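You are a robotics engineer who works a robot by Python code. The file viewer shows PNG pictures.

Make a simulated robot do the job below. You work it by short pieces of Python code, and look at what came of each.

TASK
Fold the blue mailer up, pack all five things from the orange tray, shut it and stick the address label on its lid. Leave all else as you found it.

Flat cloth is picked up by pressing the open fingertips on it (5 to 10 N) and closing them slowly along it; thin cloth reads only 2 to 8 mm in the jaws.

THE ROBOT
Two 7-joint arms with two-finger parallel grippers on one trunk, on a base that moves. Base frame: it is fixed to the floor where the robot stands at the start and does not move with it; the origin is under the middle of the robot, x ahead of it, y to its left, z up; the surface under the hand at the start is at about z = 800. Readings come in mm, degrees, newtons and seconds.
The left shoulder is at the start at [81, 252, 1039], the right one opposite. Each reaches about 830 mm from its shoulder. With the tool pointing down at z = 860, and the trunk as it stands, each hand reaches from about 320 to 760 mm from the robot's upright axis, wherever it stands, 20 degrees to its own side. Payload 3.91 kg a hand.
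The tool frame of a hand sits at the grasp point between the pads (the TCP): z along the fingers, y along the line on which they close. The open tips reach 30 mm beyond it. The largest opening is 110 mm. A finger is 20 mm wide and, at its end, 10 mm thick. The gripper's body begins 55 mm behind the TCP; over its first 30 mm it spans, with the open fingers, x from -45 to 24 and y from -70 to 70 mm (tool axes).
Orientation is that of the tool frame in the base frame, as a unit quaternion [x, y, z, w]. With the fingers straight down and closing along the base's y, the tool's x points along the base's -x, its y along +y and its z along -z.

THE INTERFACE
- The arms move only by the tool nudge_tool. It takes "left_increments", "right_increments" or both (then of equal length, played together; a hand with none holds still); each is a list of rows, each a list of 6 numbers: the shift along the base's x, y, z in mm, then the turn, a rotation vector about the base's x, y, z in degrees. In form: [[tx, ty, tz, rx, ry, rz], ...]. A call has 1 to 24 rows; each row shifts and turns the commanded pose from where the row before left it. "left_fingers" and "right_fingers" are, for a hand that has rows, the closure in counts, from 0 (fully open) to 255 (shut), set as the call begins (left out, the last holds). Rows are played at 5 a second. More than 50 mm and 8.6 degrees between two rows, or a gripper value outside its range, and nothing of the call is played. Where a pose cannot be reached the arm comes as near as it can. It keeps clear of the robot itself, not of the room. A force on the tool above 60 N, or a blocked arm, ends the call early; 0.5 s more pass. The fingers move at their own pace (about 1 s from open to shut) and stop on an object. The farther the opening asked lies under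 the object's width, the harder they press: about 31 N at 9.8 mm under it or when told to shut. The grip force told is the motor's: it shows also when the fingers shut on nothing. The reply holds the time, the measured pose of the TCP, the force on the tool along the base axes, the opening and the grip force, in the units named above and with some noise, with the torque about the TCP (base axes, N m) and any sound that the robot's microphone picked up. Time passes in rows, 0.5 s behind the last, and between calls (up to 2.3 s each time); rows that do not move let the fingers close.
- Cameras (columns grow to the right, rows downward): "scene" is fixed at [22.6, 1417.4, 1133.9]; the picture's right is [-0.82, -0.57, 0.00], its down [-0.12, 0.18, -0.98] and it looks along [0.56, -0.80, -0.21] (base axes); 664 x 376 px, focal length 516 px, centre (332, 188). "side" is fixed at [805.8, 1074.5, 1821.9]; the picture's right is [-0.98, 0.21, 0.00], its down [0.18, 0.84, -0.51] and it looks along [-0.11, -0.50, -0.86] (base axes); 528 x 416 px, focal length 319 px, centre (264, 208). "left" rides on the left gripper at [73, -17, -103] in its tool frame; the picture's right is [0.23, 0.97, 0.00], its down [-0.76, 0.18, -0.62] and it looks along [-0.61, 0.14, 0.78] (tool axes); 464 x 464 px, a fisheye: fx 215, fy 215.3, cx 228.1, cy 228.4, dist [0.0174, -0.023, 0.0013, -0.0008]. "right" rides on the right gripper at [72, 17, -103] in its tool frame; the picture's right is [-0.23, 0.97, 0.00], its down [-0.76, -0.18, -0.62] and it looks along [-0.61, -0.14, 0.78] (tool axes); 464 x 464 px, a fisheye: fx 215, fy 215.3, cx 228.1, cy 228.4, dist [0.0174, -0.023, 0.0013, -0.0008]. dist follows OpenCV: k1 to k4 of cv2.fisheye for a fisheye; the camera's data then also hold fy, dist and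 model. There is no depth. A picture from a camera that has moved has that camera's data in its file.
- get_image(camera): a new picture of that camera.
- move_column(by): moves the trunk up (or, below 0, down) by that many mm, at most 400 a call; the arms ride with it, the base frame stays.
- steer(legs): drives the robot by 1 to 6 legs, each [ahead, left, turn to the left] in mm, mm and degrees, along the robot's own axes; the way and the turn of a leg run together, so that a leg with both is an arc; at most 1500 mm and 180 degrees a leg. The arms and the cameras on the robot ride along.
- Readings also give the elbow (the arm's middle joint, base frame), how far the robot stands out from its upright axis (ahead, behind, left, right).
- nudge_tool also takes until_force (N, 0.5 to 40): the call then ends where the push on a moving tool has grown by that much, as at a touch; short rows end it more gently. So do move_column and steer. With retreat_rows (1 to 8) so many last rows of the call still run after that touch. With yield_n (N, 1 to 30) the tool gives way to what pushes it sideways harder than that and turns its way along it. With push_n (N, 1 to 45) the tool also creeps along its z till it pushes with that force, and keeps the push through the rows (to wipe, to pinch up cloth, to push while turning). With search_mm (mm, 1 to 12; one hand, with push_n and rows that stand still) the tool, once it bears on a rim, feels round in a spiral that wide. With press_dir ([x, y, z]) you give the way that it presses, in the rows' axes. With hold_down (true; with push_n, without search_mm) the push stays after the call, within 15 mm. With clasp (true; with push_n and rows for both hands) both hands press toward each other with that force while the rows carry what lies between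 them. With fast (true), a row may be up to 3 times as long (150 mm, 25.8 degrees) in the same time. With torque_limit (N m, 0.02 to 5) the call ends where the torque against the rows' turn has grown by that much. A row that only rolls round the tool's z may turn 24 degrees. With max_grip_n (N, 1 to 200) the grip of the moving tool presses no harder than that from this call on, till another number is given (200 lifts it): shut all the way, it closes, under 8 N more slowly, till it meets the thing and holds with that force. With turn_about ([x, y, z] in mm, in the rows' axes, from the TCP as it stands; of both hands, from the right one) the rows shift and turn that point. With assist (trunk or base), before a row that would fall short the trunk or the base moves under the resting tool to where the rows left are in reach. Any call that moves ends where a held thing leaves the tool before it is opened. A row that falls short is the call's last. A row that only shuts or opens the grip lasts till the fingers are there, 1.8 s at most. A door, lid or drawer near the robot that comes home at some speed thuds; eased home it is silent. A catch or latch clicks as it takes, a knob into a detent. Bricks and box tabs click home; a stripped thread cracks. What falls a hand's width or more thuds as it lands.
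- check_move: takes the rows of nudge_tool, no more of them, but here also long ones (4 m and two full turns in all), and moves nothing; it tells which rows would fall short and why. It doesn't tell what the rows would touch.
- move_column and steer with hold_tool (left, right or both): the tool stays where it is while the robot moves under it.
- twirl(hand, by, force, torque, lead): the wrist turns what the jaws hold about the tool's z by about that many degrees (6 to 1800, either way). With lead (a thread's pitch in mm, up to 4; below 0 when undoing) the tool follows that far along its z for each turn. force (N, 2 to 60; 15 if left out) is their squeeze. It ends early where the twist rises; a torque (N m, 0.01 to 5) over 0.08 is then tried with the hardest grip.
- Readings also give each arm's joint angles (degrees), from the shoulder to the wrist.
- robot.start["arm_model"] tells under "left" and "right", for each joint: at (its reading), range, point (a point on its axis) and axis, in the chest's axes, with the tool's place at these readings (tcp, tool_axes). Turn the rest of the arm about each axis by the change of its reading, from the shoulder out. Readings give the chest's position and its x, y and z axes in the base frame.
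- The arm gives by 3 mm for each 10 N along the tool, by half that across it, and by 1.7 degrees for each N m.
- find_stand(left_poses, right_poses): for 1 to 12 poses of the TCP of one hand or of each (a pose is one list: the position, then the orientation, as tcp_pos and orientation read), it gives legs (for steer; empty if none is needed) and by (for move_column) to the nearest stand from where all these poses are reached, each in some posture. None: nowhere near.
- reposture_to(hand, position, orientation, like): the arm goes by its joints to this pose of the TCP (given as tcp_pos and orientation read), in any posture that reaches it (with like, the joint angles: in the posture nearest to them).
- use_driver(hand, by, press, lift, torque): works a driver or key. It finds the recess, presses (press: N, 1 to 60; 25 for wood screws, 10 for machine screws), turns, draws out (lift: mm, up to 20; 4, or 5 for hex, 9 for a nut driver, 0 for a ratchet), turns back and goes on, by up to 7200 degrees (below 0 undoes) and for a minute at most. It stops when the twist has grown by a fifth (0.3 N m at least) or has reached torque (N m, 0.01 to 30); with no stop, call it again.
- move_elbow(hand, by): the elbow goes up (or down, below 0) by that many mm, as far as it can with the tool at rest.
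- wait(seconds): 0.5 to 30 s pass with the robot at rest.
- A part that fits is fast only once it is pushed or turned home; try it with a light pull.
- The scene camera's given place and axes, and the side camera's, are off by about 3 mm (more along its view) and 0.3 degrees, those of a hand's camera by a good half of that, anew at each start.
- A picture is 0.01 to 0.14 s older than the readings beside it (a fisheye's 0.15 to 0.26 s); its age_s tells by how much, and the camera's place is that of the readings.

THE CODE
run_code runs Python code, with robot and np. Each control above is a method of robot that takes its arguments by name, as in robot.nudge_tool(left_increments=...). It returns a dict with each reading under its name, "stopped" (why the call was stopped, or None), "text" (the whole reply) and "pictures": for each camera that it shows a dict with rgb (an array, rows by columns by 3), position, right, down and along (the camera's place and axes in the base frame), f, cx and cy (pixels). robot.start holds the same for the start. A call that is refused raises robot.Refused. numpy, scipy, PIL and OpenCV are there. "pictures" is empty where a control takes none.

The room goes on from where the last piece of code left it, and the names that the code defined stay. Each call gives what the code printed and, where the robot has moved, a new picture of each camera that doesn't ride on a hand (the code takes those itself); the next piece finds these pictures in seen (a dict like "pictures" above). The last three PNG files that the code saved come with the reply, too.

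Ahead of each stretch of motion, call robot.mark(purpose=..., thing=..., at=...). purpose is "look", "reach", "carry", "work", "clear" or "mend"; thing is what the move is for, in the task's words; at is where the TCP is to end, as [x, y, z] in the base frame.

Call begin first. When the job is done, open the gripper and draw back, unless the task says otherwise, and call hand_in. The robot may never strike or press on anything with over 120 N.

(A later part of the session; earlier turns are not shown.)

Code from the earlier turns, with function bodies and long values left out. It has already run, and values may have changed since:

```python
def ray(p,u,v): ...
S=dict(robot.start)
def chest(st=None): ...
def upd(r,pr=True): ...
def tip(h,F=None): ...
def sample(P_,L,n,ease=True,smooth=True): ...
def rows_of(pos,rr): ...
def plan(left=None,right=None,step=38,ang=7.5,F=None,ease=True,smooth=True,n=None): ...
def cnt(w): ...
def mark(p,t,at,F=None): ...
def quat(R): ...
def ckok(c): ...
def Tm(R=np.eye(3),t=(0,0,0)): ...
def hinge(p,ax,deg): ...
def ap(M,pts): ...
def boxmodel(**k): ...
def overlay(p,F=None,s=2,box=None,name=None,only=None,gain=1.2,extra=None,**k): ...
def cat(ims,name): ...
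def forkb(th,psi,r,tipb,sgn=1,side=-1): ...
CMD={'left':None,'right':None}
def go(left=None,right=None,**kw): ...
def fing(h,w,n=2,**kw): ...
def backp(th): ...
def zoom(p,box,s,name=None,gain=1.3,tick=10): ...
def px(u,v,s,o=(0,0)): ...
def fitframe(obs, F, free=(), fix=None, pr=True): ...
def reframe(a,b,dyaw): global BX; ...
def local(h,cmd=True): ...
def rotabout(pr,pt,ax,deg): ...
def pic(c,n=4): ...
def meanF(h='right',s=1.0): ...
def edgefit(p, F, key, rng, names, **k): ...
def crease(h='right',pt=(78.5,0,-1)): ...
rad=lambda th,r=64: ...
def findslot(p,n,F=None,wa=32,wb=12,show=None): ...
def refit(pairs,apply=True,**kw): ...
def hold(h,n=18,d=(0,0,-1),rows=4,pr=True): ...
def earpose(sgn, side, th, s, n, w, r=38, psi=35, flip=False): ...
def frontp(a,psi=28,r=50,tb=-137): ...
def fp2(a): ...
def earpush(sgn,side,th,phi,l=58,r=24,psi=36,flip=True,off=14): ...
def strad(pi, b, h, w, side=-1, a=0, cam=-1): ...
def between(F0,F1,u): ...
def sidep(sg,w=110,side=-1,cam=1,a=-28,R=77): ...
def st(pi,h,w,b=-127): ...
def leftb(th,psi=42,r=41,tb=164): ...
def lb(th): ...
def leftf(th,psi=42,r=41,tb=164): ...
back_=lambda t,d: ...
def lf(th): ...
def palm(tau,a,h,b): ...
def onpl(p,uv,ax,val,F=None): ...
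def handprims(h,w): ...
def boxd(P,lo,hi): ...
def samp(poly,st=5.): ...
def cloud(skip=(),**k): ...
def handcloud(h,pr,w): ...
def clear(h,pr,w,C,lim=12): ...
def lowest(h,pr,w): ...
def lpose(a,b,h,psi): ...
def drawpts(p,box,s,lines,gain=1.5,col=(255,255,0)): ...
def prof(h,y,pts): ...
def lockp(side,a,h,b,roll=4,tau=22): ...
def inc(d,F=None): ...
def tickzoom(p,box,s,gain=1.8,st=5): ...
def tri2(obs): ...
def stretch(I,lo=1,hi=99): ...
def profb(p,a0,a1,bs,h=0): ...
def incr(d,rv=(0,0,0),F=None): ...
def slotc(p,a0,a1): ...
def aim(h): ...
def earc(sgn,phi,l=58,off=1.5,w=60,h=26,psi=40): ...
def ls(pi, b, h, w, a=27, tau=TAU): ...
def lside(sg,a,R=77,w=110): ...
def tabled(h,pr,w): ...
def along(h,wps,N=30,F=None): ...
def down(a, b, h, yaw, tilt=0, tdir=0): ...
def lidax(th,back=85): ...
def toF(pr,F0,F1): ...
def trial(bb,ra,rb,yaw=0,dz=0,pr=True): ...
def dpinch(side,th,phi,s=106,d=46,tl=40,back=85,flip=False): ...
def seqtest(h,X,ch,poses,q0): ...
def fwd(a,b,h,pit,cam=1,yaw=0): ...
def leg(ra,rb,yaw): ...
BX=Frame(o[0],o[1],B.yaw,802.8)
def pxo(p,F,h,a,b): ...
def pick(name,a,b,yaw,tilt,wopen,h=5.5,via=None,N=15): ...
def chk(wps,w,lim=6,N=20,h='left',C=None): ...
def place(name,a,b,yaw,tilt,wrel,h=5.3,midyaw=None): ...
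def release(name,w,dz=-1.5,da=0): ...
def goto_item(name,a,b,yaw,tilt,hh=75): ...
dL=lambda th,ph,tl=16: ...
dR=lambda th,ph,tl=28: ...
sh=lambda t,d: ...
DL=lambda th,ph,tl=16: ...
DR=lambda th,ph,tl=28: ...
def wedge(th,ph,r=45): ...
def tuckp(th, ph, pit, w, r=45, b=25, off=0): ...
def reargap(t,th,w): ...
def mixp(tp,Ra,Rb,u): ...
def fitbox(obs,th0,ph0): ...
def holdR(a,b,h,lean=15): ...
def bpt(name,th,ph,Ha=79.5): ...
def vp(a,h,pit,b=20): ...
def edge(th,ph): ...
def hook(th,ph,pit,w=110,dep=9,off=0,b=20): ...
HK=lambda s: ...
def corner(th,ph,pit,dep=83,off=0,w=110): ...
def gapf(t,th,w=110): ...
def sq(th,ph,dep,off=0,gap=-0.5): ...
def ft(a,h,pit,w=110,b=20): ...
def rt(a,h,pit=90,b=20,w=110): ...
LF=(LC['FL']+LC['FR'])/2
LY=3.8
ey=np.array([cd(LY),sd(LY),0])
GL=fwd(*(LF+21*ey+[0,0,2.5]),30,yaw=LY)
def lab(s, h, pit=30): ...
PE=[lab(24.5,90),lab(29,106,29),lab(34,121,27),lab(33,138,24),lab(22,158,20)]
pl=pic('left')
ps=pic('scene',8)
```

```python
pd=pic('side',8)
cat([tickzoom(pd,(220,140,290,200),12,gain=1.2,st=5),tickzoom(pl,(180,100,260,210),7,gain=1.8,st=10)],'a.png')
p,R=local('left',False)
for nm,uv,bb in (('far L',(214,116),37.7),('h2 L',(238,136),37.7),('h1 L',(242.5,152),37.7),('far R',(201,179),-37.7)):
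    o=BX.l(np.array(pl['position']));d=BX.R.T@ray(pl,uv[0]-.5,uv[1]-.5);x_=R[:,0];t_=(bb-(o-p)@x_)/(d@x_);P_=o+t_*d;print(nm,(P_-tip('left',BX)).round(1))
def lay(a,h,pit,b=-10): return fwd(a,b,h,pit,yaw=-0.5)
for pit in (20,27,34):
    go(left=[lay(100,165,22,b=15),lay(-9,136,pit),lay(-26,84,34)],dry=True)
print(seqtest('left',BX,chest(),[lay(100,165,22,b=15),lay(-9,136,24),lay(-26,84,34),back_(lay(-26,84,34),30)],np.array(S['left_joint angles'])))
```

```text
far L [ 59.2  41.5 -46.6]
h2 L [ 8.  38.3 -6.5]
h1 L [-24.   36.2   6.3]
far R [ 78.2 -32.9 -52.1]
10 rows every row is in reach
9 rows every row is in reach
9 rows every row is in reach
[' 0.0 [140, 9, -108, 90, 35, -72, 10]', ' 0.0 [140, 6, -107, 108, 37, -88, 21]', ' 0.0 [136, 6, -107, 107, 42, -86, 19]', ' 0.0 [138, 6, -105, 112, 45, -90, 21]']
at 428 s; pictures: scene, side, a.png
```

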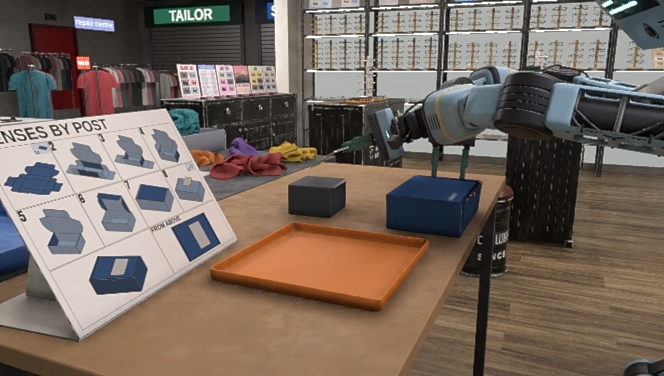

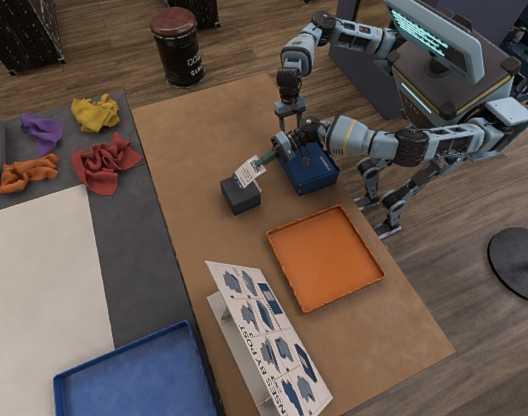

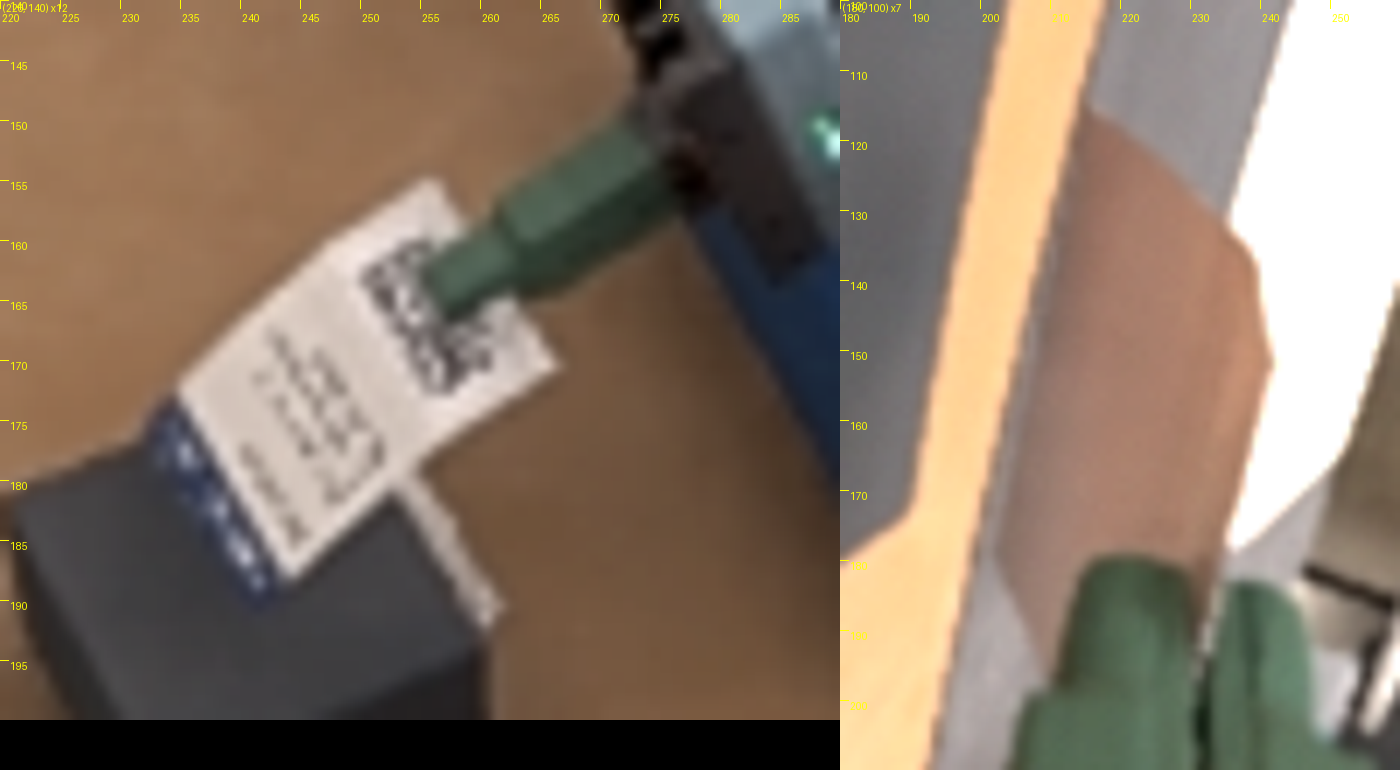

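```python
CA=[lay(130,162,20,b=26),lay(40,156,20,b=0),lay(-9,138,20)]
mark('carry','address label',CA[-1][0])
r=go(left=CA,n=10,still=1)
pl=pic('left');ps=pic('scene',8);pd=pic('side',8);prr=pic('right')
cat([tickzoom(ps,(380,130,500,240),7,gain=1.4,st=10),tickzoom(pd,(265,115,345,200),9,gain=1.4,st=5)],'a.png')
cat([tickzoom(pl,(60,40,330,300),3.2,gain=1.3,st=20),tickzoom(prr,(60,0,400,300),2.7,gain=1.3,st=20)],'b.png')
```

```text
t 430.2 stopped None
  left tip [ -7.7 -11.7 137.5] z [ 0.94 -0.01 -0.33] F [0.6 0.3 0.1] M [ 0.02 -0.01 -0.02] w 0.2 g 31.6 q [139, 5, -109, 108, 31, -90, 23]
  right tip [   1.2 -125.1   74.9] z [ 0.01  0.27 -0.96] F [-1.1 -0.7 23.7] M [0.22 0.31 0.  ] w 59.7 g 0.0 q [137, 33, -104, 80, -66, 75, -46]
  > left joints allow a turn about the tool's z of: [120.0, -230.0]
at 430 s; pictures: scene, side, a.png, b.png
```

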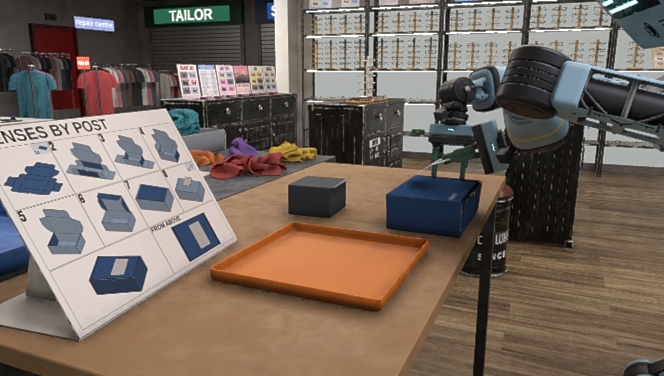

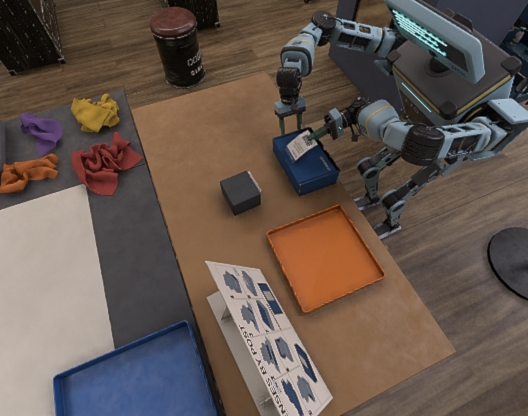

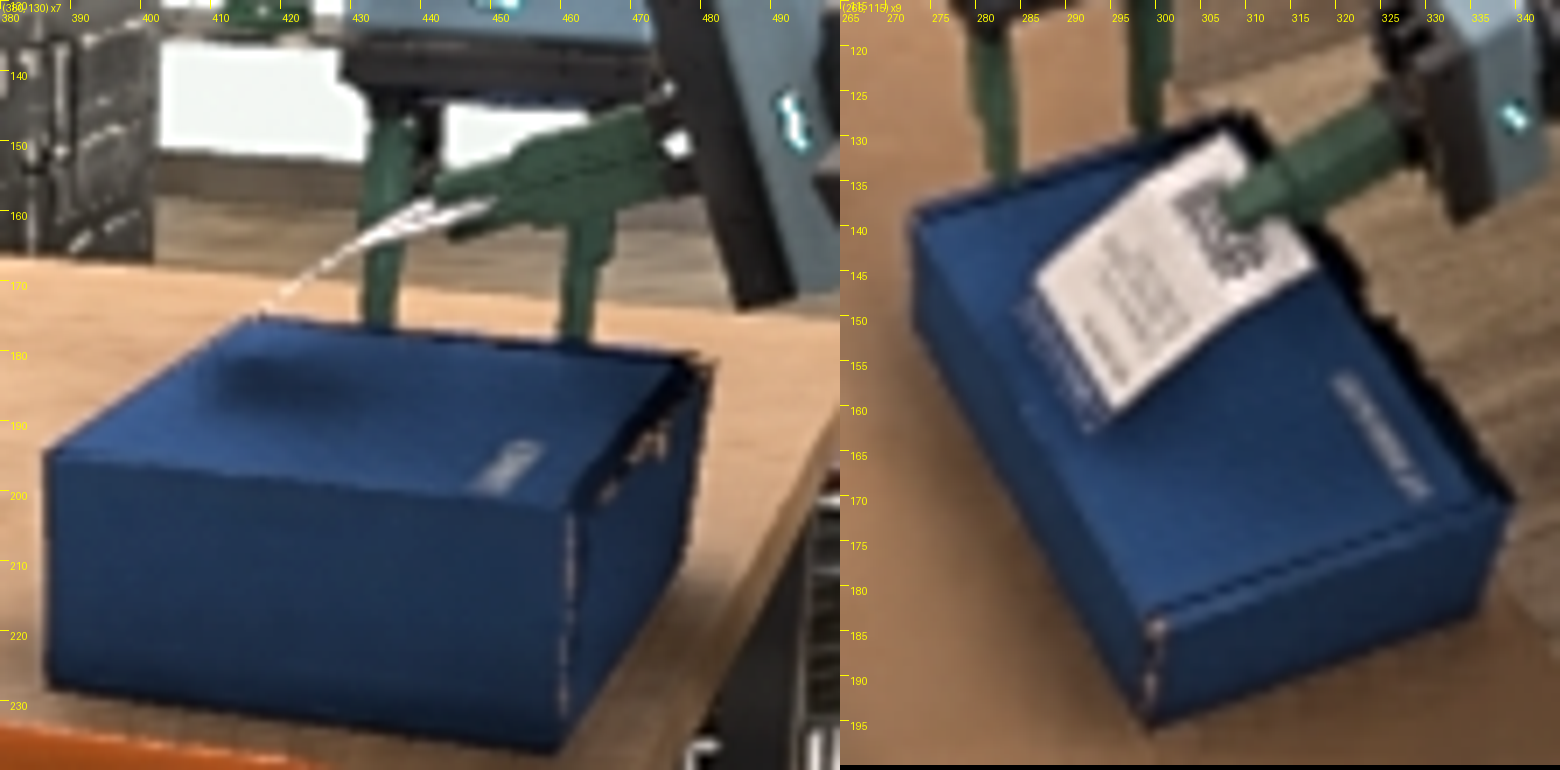

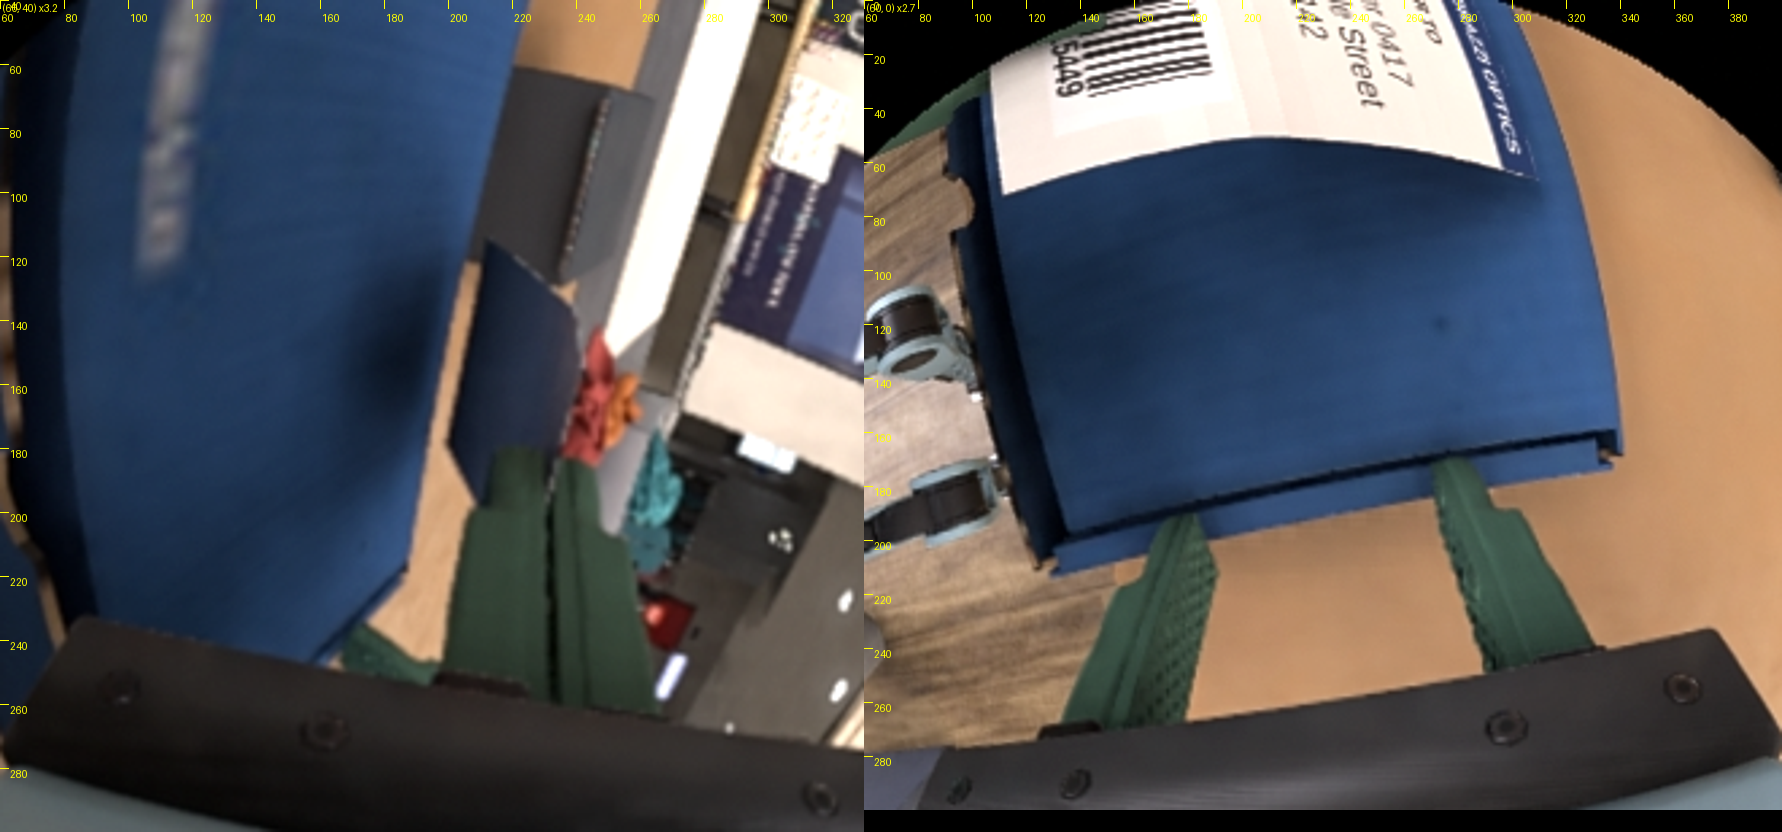

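```python
fr=BX.l(tri2([(prr,(310,67)),(pl,(199.7,178)),(pd,(284.3,150))]));fl=BX.l(tri2([(pl,(212,114.5)),(pd,(292.8,163.3)),(ps,(410,179))]));nr=BX.l(tri2([(prr,(111.5,72)),(pd,(308,129.5))]))
print('far R',fr.round(1),'far L',fl.round(1),'near R',nr.round(1),'tip',tip('left',BX).round(1))
print('lid (right cam)',[onpl(prr,uv,2,hh).round(1).tolist() for uv,hh in (((338,159),75),((322,60),75),((135,197),72.7),((118,130),72.7),((107,68),72.7))])
print('lid (left cam)',[onpl(pl,uv,2,hh).round(1).tolist() for uv,hh in (((186.5,216),75),((199,150),75),((222,42),75),((85,42),72.7),((79,130),72.7),((89,230),72.7))])
```

```text
far R [ 68.9 -47.4  83.3] far L [62.5 26.1 87.7] near R [-26.3 -47.9 147.3] tip [ -7.7 -11.7 137.5]
lid (right cam) [[82.4, -113.1, 75.0], [86.0, -40.0, 75.0], [-70.7, -109.7, 72.7], [-68.6, -55.7, 72.7], [-67.6, 0.3, 72.7]]
lid (left cam) [[67.0, -107.8, 75.0], [72.8, -19.0, 75.0], [70.3, 101.4, 75.0], [-76.3, 77.3, 72.7], [-75.7, 33.0, 72.7], [-78.1, -29.1, 72.7]]
at 430 s; pictures: none, as the robot has not moved
```

```python
dA=-1.2
LD=[lay(a+dA,h,p_) for a,h,p_ in ((-10,128.5,20),(-17.1,118.7,23),(-22.4,106.8,27),(-25.3,94,31),(-25.6,83,34),(-25.6,79.5,34))]
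mark('carry','address label',LD[-2][0])
r=go(left=LD,n=14,until_force=6)
pl=pic('left');ps=pic('scene',8);pd=pic('side',8);prr=pic('right')
cat([tickzoom(ps,(380,130,500,240),7,gain=1.4,st=10),tickzoom(pd,(265,115,345,200),9,gain=1.4,st=5)],'a.png')
cat([tickzoom(pl,(60,40,330,300),3.2,gain=1.3,st=20),tickzoom(prr,(60,0,400,300),2.7,gain=1.3,st=20)],'b.png')
```

```text
t 433.8 stopped stopped in row 14 (left hand): the force on the tool changed by as much as was asked; the commanded pose now lies on the row's line, as far along as the tool got
  left tip [-28.   -8.7  81.8] z [ 0.83 -0.01 -0.56] F [ 1.  -0.   0.7] M [ 0.02 -0.04  0.07] w 0.2 g 30.8 q [135, 6, -107, 108, 41, -86, 19]
  right tip [   1.2 -125.1   74.9] z [ 0.01  0.27 -0.96] F [-1.8 -1.4 22.7] M [0.2  0.36 0.03] w 59.7 g 0.0 q [137, 33, -104, 80, -67, 74, -46]
  > left joints allow a turn about the tool's z of: [150.0, -230.0]
  > stopped in row 14 (left hand): the force on the tool changed by as much as was asked; the commanded pose now lies on the row's line, as far along as the tool got
at 434 s; pictures: scene, side, a.png, b.png
```

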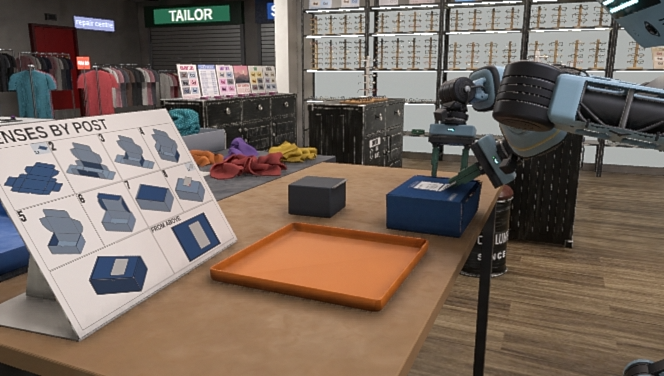

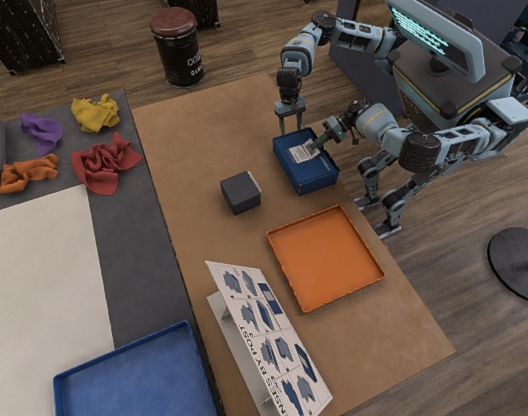

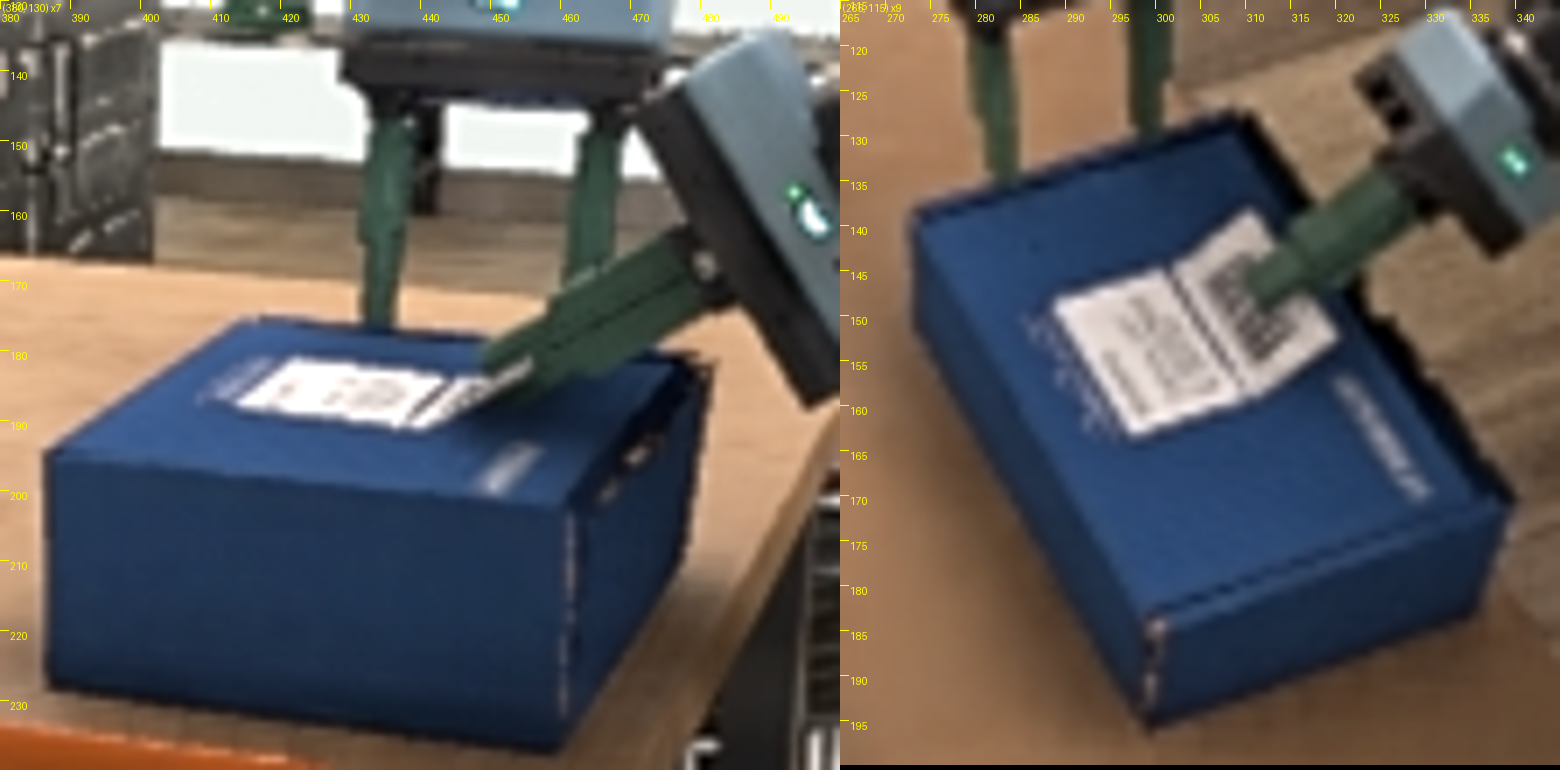

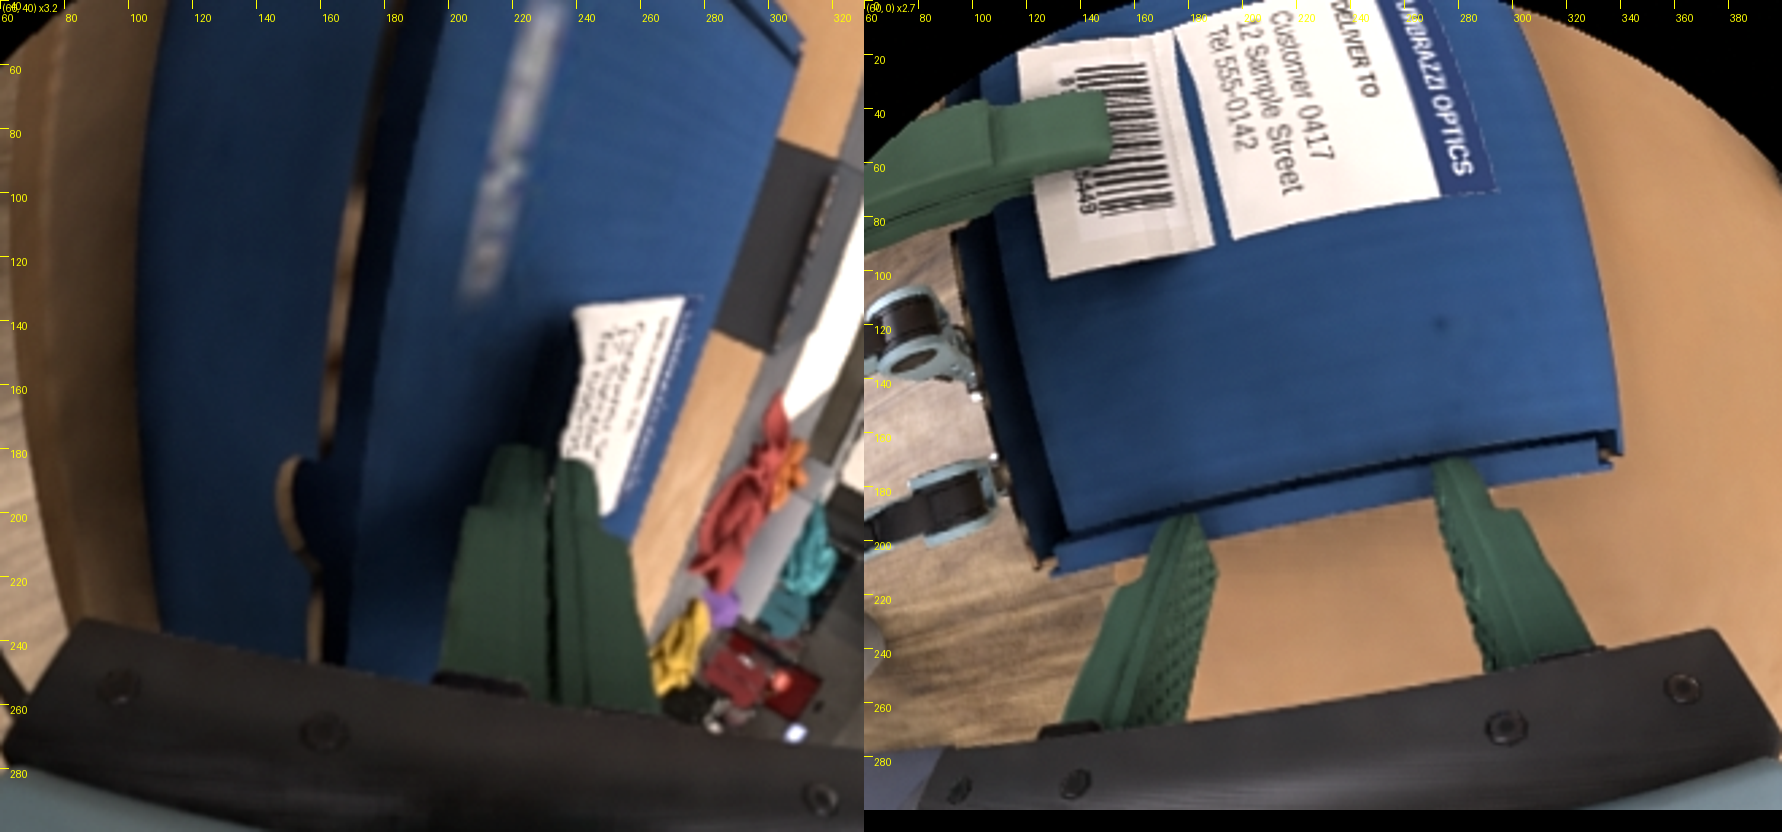

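```python
CMD['left']=None
p0=local('left',False);z=p0[1][:,2]
T1=(p0[0]-14*z+[0,0,0.5],p0[1]);T2=(p0[0]-30*z+[0,0,1],p0[1]);T3=lay(-54,114,40)
mark('clear','address label',T3[0])
r=fing('left',6,n=1,max_grip_n=40)
r=go(left=[T1,T2,T3],n=7)
pl=pic('left');ps=pic('scene',8);pd=pic('side',8);prr=pic('right')
cat([tickzoom(ps,(380,130,500,240),7,gain=1.4,st=10),tickzoom(pd,(265,115,345,200),9,gain=1.4,st=5)],'a.png')
cat([tickzoom(pl,(100,40,330,260),3.6,gain=1.1,st=20),tickzoom(prr,(80,0,340,220),3.6,gain=1.1,st=20)],'b.png')
```

```text
t 434.4 stopped None
  left tip [-28.1  -8.8  81.6] z [ 0.83 -0.01 -0.56] F [0.3 0.4 0.4] M [ 0.03 -0.02  0.01] w 6.0 g 0.1 q [135, 6, -107, 108, 41, -86, 20]
  right tip [   1.2 -125.1   74.9] z [ 0.01  0.27 -0.96] F [-1.6 -0.6 23.3] M [0.25 0.33 0.04] w 59.7 g 0.0 q [137, 33, -104, 80, -67, 74, -46]
  > left joints allow a turn about the tool's z of: [150.0, -230.0]
t 436.3 stopped None
  left tip [-53.9 -11.6 115.7] z [ 0.77 -0.01 -0.64] F [-0.9  0.5  0.3] M [0.04 0.03 0.01] w 6.1 g 0.0 q [138, 7, -100, 110, 52, -89, 15]
  right tip [   1.2 -125.1   74.9] z [ 0.01  0.27 -0.96] F [-1.1 -0.5 22.9] M [0.23 0.33 0.02] w 59.7 g 0.1 q [137, 33, -104, 80, -67, 74, -46]
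  > left joints allow a turn about the tool's z of: [200.0, -230.0]
at 436 s; pictures: scene, side, a.png, b.png
```

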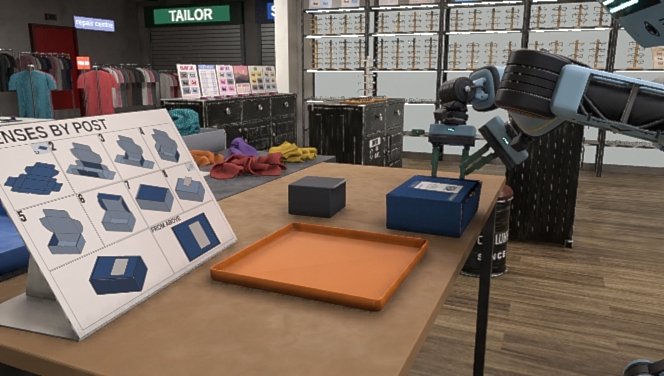

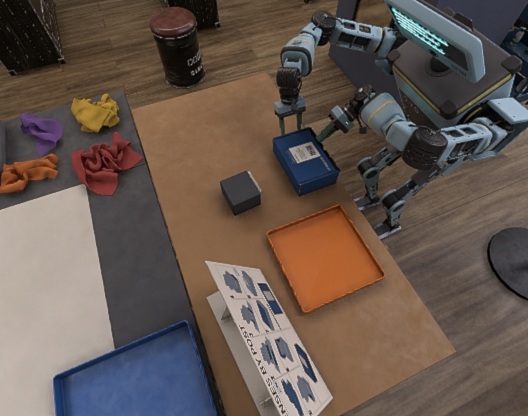

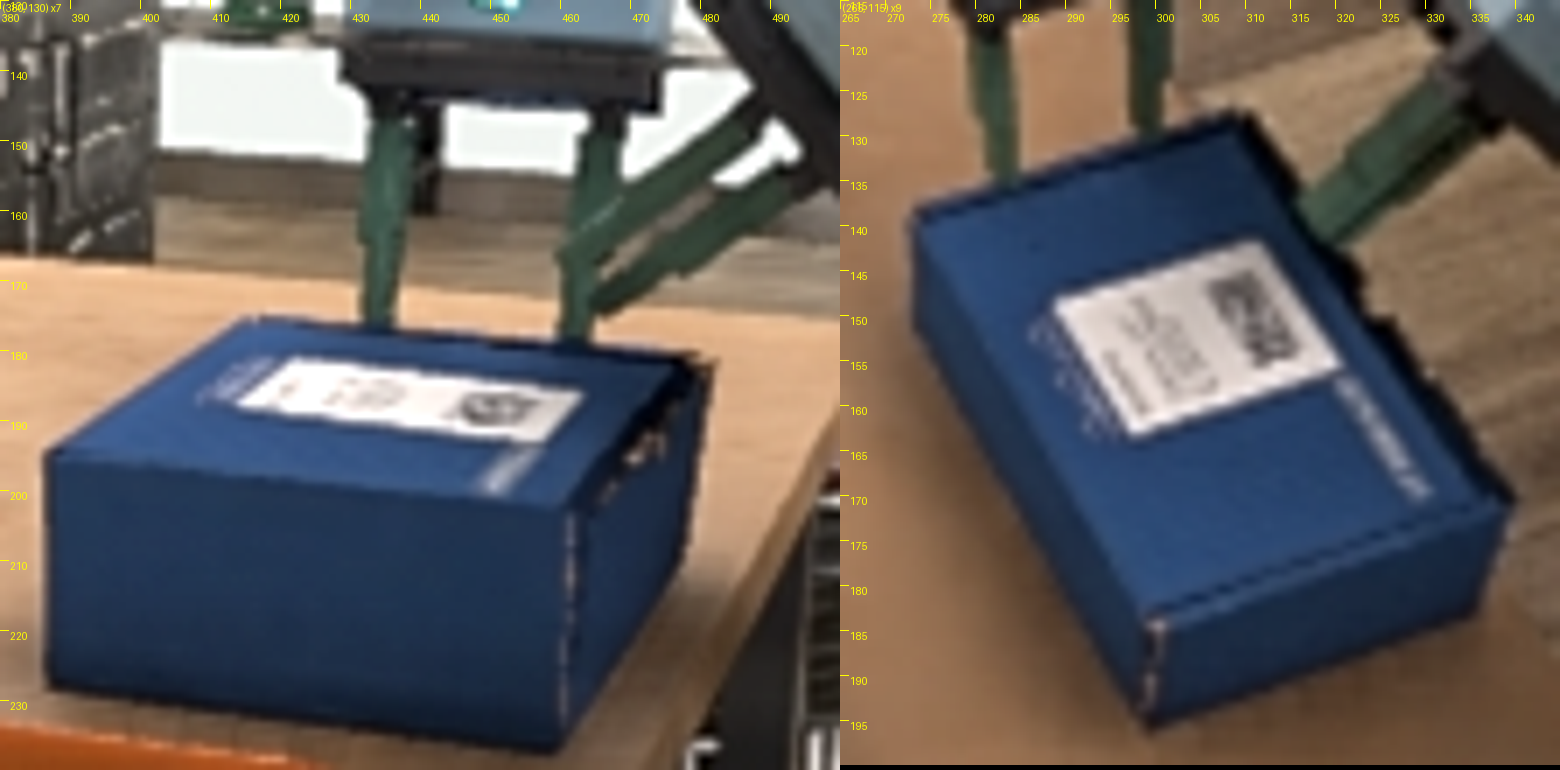

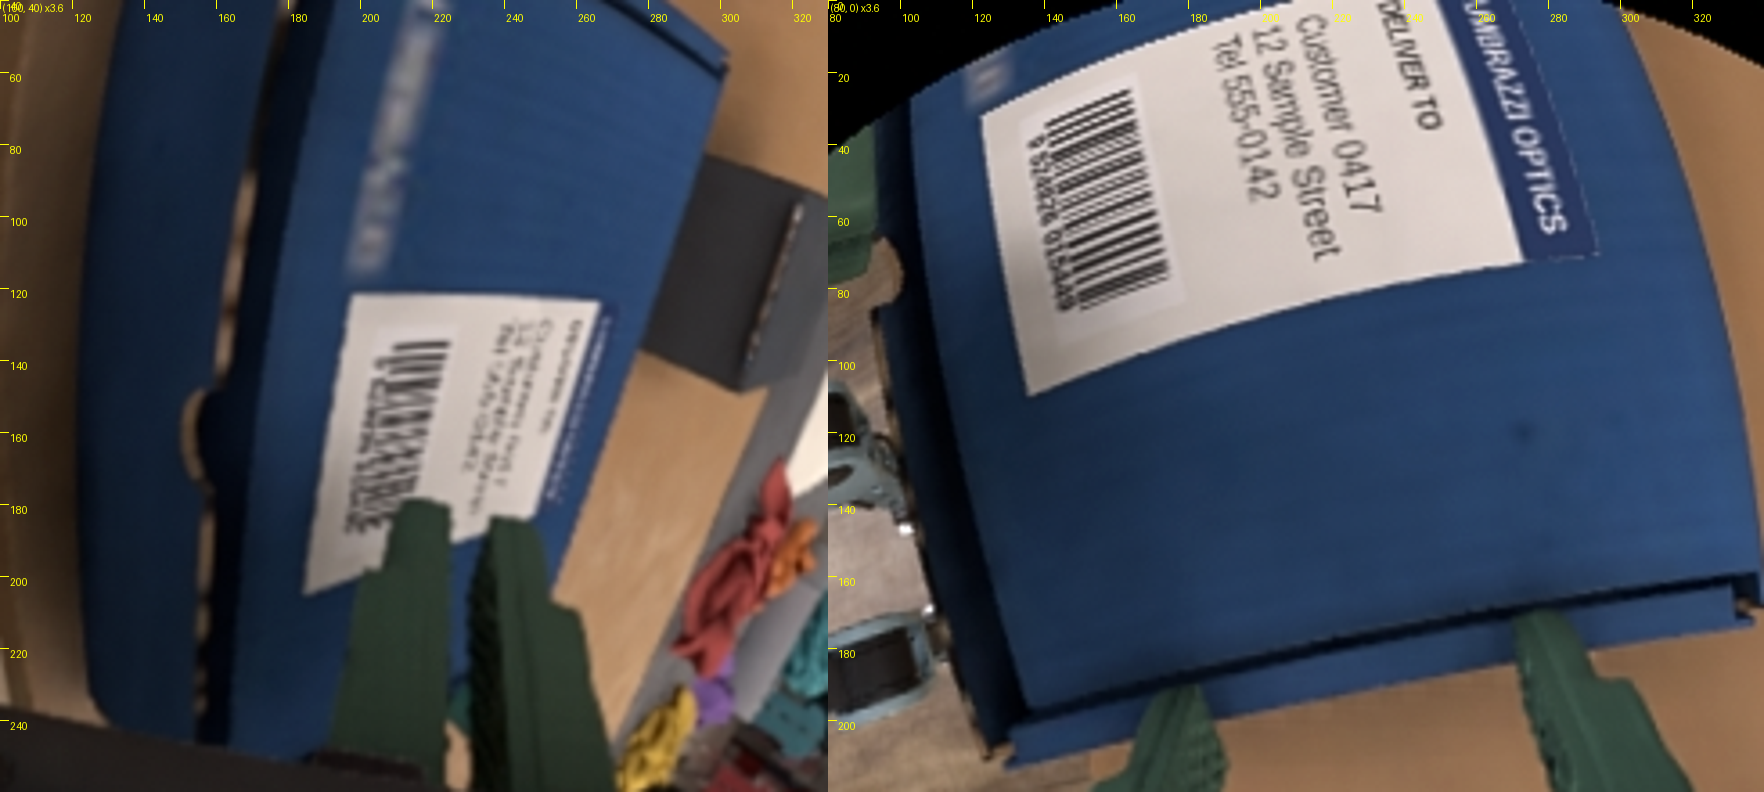

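```python
print('label',[onpl(pl,uv,2,hh).round(1).tolist() for uv,hh in (((198,121.5),73),((184,205),73),((272.5,124.5),75))],[onpl(prr,uv,2,hh).round(1).tolist() for uv,hh in (((122.5,32),73),((135.5,110),73),((294,70.5),75))])
def rub(a,b,h,pit=50,yaw=-25):
    t=fwd(0,0,0,pit,yaw=yaw);y=t[1][:,1]*np.sign(t[1][2,1]);return (t[0]+np.array([a,b,h])+13*y,t[1])
pr_=local('right',False)
CR={'right':np.concatenate([pr_[0]+np.stack(np.meshgrid(*[np.linspace(l,h_,9) for l,h_ in zip(lo,hi)]),-1).reshape(-1,3)@pr_[1].T for bs in handprims('right',60).values() for lo,hi in bs])}
for pit,yaw in ((50,-25),(45,-30),(50,-35)):
    print(pit,yaw,[clear('left',rub(a,b,75,pit,yaw),6,CR,30) for a,b in ((57,-34),(20,-34),(-20,-34),(57,-10))])
    go(left=[rub(57,-10,90,pit,yaw),rub(-45,-10,74,pit,yaw),rub(-45,15,74,pit,yaw),rub(57,15,75,pit,yaw),rub(57,-34,75,pit,yaw),rub(-45,-34,74,pit,yaw)],dry=True)
```

```text
label [[-52.2, 26.1, 73.0], [-53.8, -49.2, 73.0], [61.4, 24.4, 75.0]] [[-49.2, 28.9, 73.0], [-50.1, -46.7, 73.0], [63.1, -47.4, 75.0]]
50 -25 [['palm/right -0', 'body/right 6'], ['palm/right -0', 'body/right 22'], ['palm/right 28'], ['palm/right 18', 'body/right 29']]
16 rows every row is in reach
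45 -30 [['palm/right 4', 'body/right 17'], ['palm/right 12'], [], ['palm/right 25']]
16 rows every row is in reach
50 -35 [['palm/right 1', 'body/right 15'], ['palm/right 5', 'body/right 28'], [], ['palm/right 22']]
16 rows every row is in reach
at 436 s; pictures: scene, side
```

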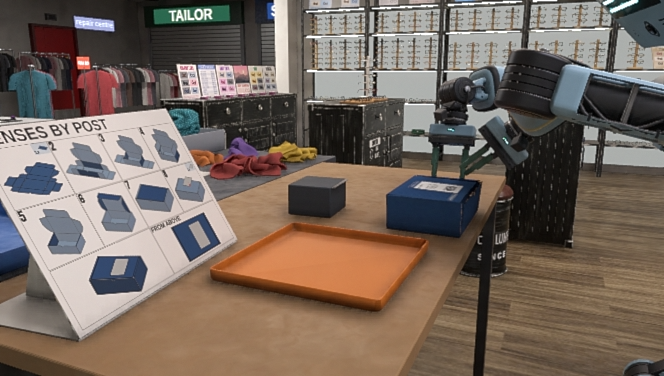

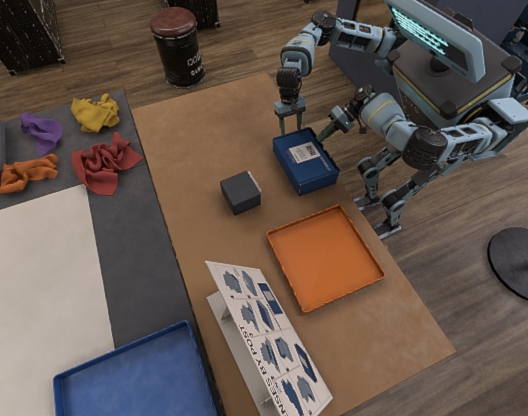

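```python
RP=dict(pit=41,yaw=-30)
print([clear('left',rub(a,b,75,**RP),6,CR,30) for a,b in ((53,-32),(20,-32),(53,-10))])
AP=[rub(0,-6,104,41,-14),rub(47,-10,91,41,-28),rub(53,-10.5,77,**RP)]
chk(AP,6,lim=8,C=CR)
mark('reach','address label',AP[-1][0])
r=go(left=AP,n=8)
DWN=[float(x) for x in BX.d((0,0,-1))]
mark('work','address label',rub(38,-10.5,75,**RP)[0])
r=upd(robot.nudge_tool(left_increments=[[0]*6]*3+[incr((-4,0,0)),incr((-6,0,0)),incr((-6,0,0))],push_n=8,press_dir=DWN,hold_down=True));CMD['left']=None
prr2=pic('right');pl=pic('left')
cat([tickzoom(prr,(80,0,340,220),3.4,gain=1.1,st=20),tickzoom(prr2,(80,0,340,220),3.4,gain=1.1,st=20)],'b.png')
```

```text
[['palm/right 10', 'body/right 26'], ['palm/right 19'], ['palm/right 29']]
clear
t 438.2 stopped None
  left tip [ 60.3 -15.5  88.1] z [ 0.65 -0.38 -0.66] F [-0.5  0.9 -0.1] M [-0.02  0.   -0.03] w 6.1 g 0.1 q [132, 17, -102, 92, 55, -49, -27]
  right tip [   1.1 -125.    74.9] z [ 0.01  0.27 -0.96] F [-1.   0.3 22.8] M [0.29 0.35 0.01] w 59.7 g 0.0 q [137, 33, -104, 80, -67, 74, -46]
  > left joints allow a turn about the tool's z of: [190.0, -260.0]
t 439.8 stopped None
  left tip [ 48.6 -14.8  83.7] z [ 0.67 -0.38 -0.64] F [ 6.5 -0.3  7.3] M [-0.04 -0.3   0.  ] w 4.7 g 0.0 q [131, 18, -102, 95, 51, -51, -23]
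  right tip [   1.1 -125.    74.9] z [ 0.01  0.27 -0.96] F [-0.4 -0.4 24.2] M [0.25 0.32 0.01] w 59.7 g 0.0 q [137, 33, -104, 80, -67, 74, -46]
  > left joints allow a turn about the tool's z of: [200.0, -260.0]
at 440 s; pictures: scene, side, b.png
```

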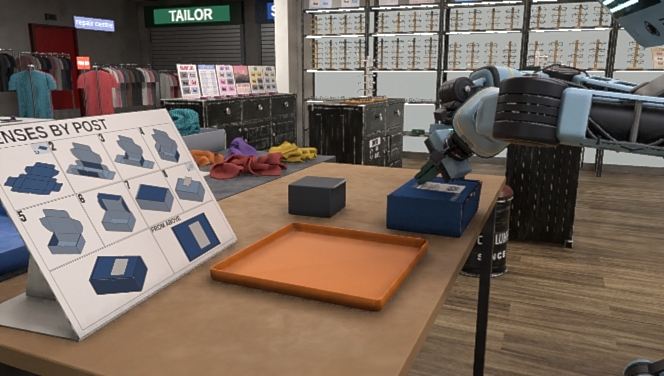

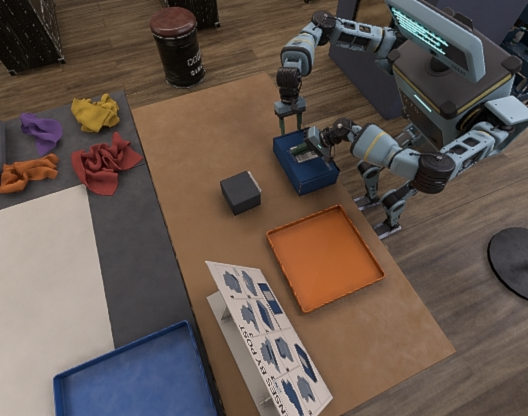

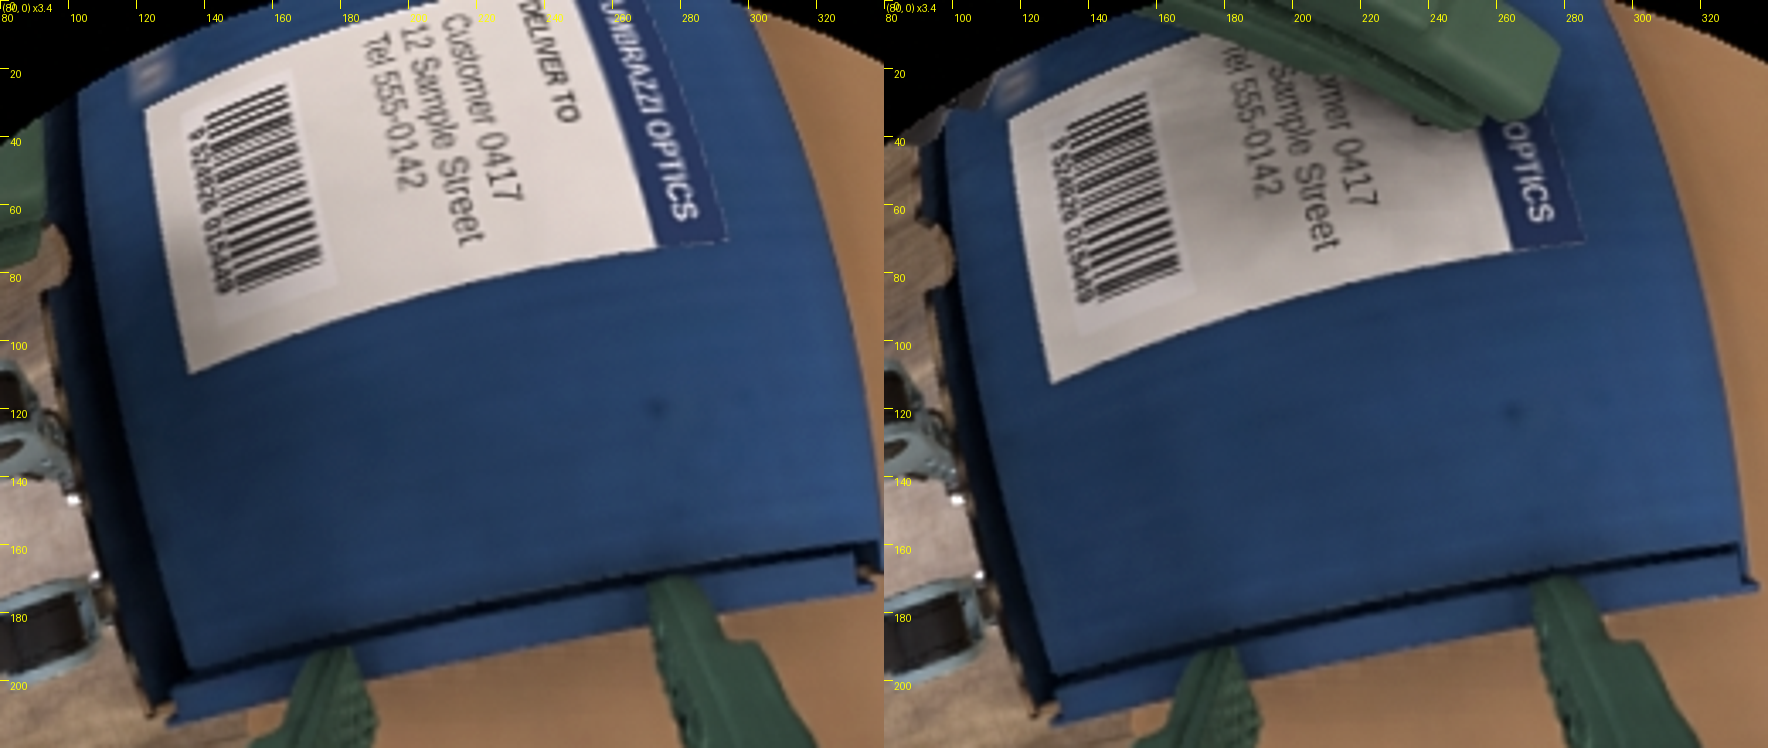

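```python
rows=[(-12,0),(-16,0),(-16,0),(-16,0),(-16,0),(-11,2),(-1,13),(6,7.5),(15,0),(16,0),(16,0),(16,0),(16,0),(13,-2),(1,-15),(0,-16),(-5,-10),(-15,0),(-16,0),(-17,0),(-17,0),(-17,0),(-11,0)]
print(np.cumsum(rows,0)[[5,7,13,16,22]]+[41.4,-10.6])
rr=[incr((a,b,0)) for a,b in rows]
print(robot.check_move(left_increments=rr)['text'])
mark('work','address label',rub(-46,-31,73,**RP)[0])
r=upd(robot.nudge_tool(left_increments=rr,push_n=8,press_dir=DWN));CMD['left']=None
prr2=pic('right');pl=pic('left');ps=pic('scene',8)
cat([tickzoom(ps,(380,130,500,240),7,gain=1.4,st=10),tickzoom(prr2,(80,0,350,220),3.4,gain=1.1,st=20)],'b.png')
```

```text
[[-45.6  -8.6]
 [-40.6  11.9]
 [ 51.4   9.9]
 [ 47.4 -31.1]
 [-45.6 -31.1]]
every row is in reach
t 444.9 stopped None
  left tip [-36.5 -36.3  77.2] z [ 0.66 -0.37 -0.65] F [10.8 -1.6  2.3] M [-0.1  -0.23  0.15] w 4.8 g 0.0 q [128, 18, -98, 111, 43, -65, -12]
  right tip [   3.1 -125.6   72.1] z [ 0.05  0.27 -0.96] F [-4.3 -0.8 24.4] M [ 0.19 -0.78 -0.01] w 59.3 g 0.0 q [137, 34, -104, 82, -69, 72, -45]
  > left joints allow a turn about the tool's z of: [170.0, -250.0]
at 445 s; pictures: scene, side, b.png
```

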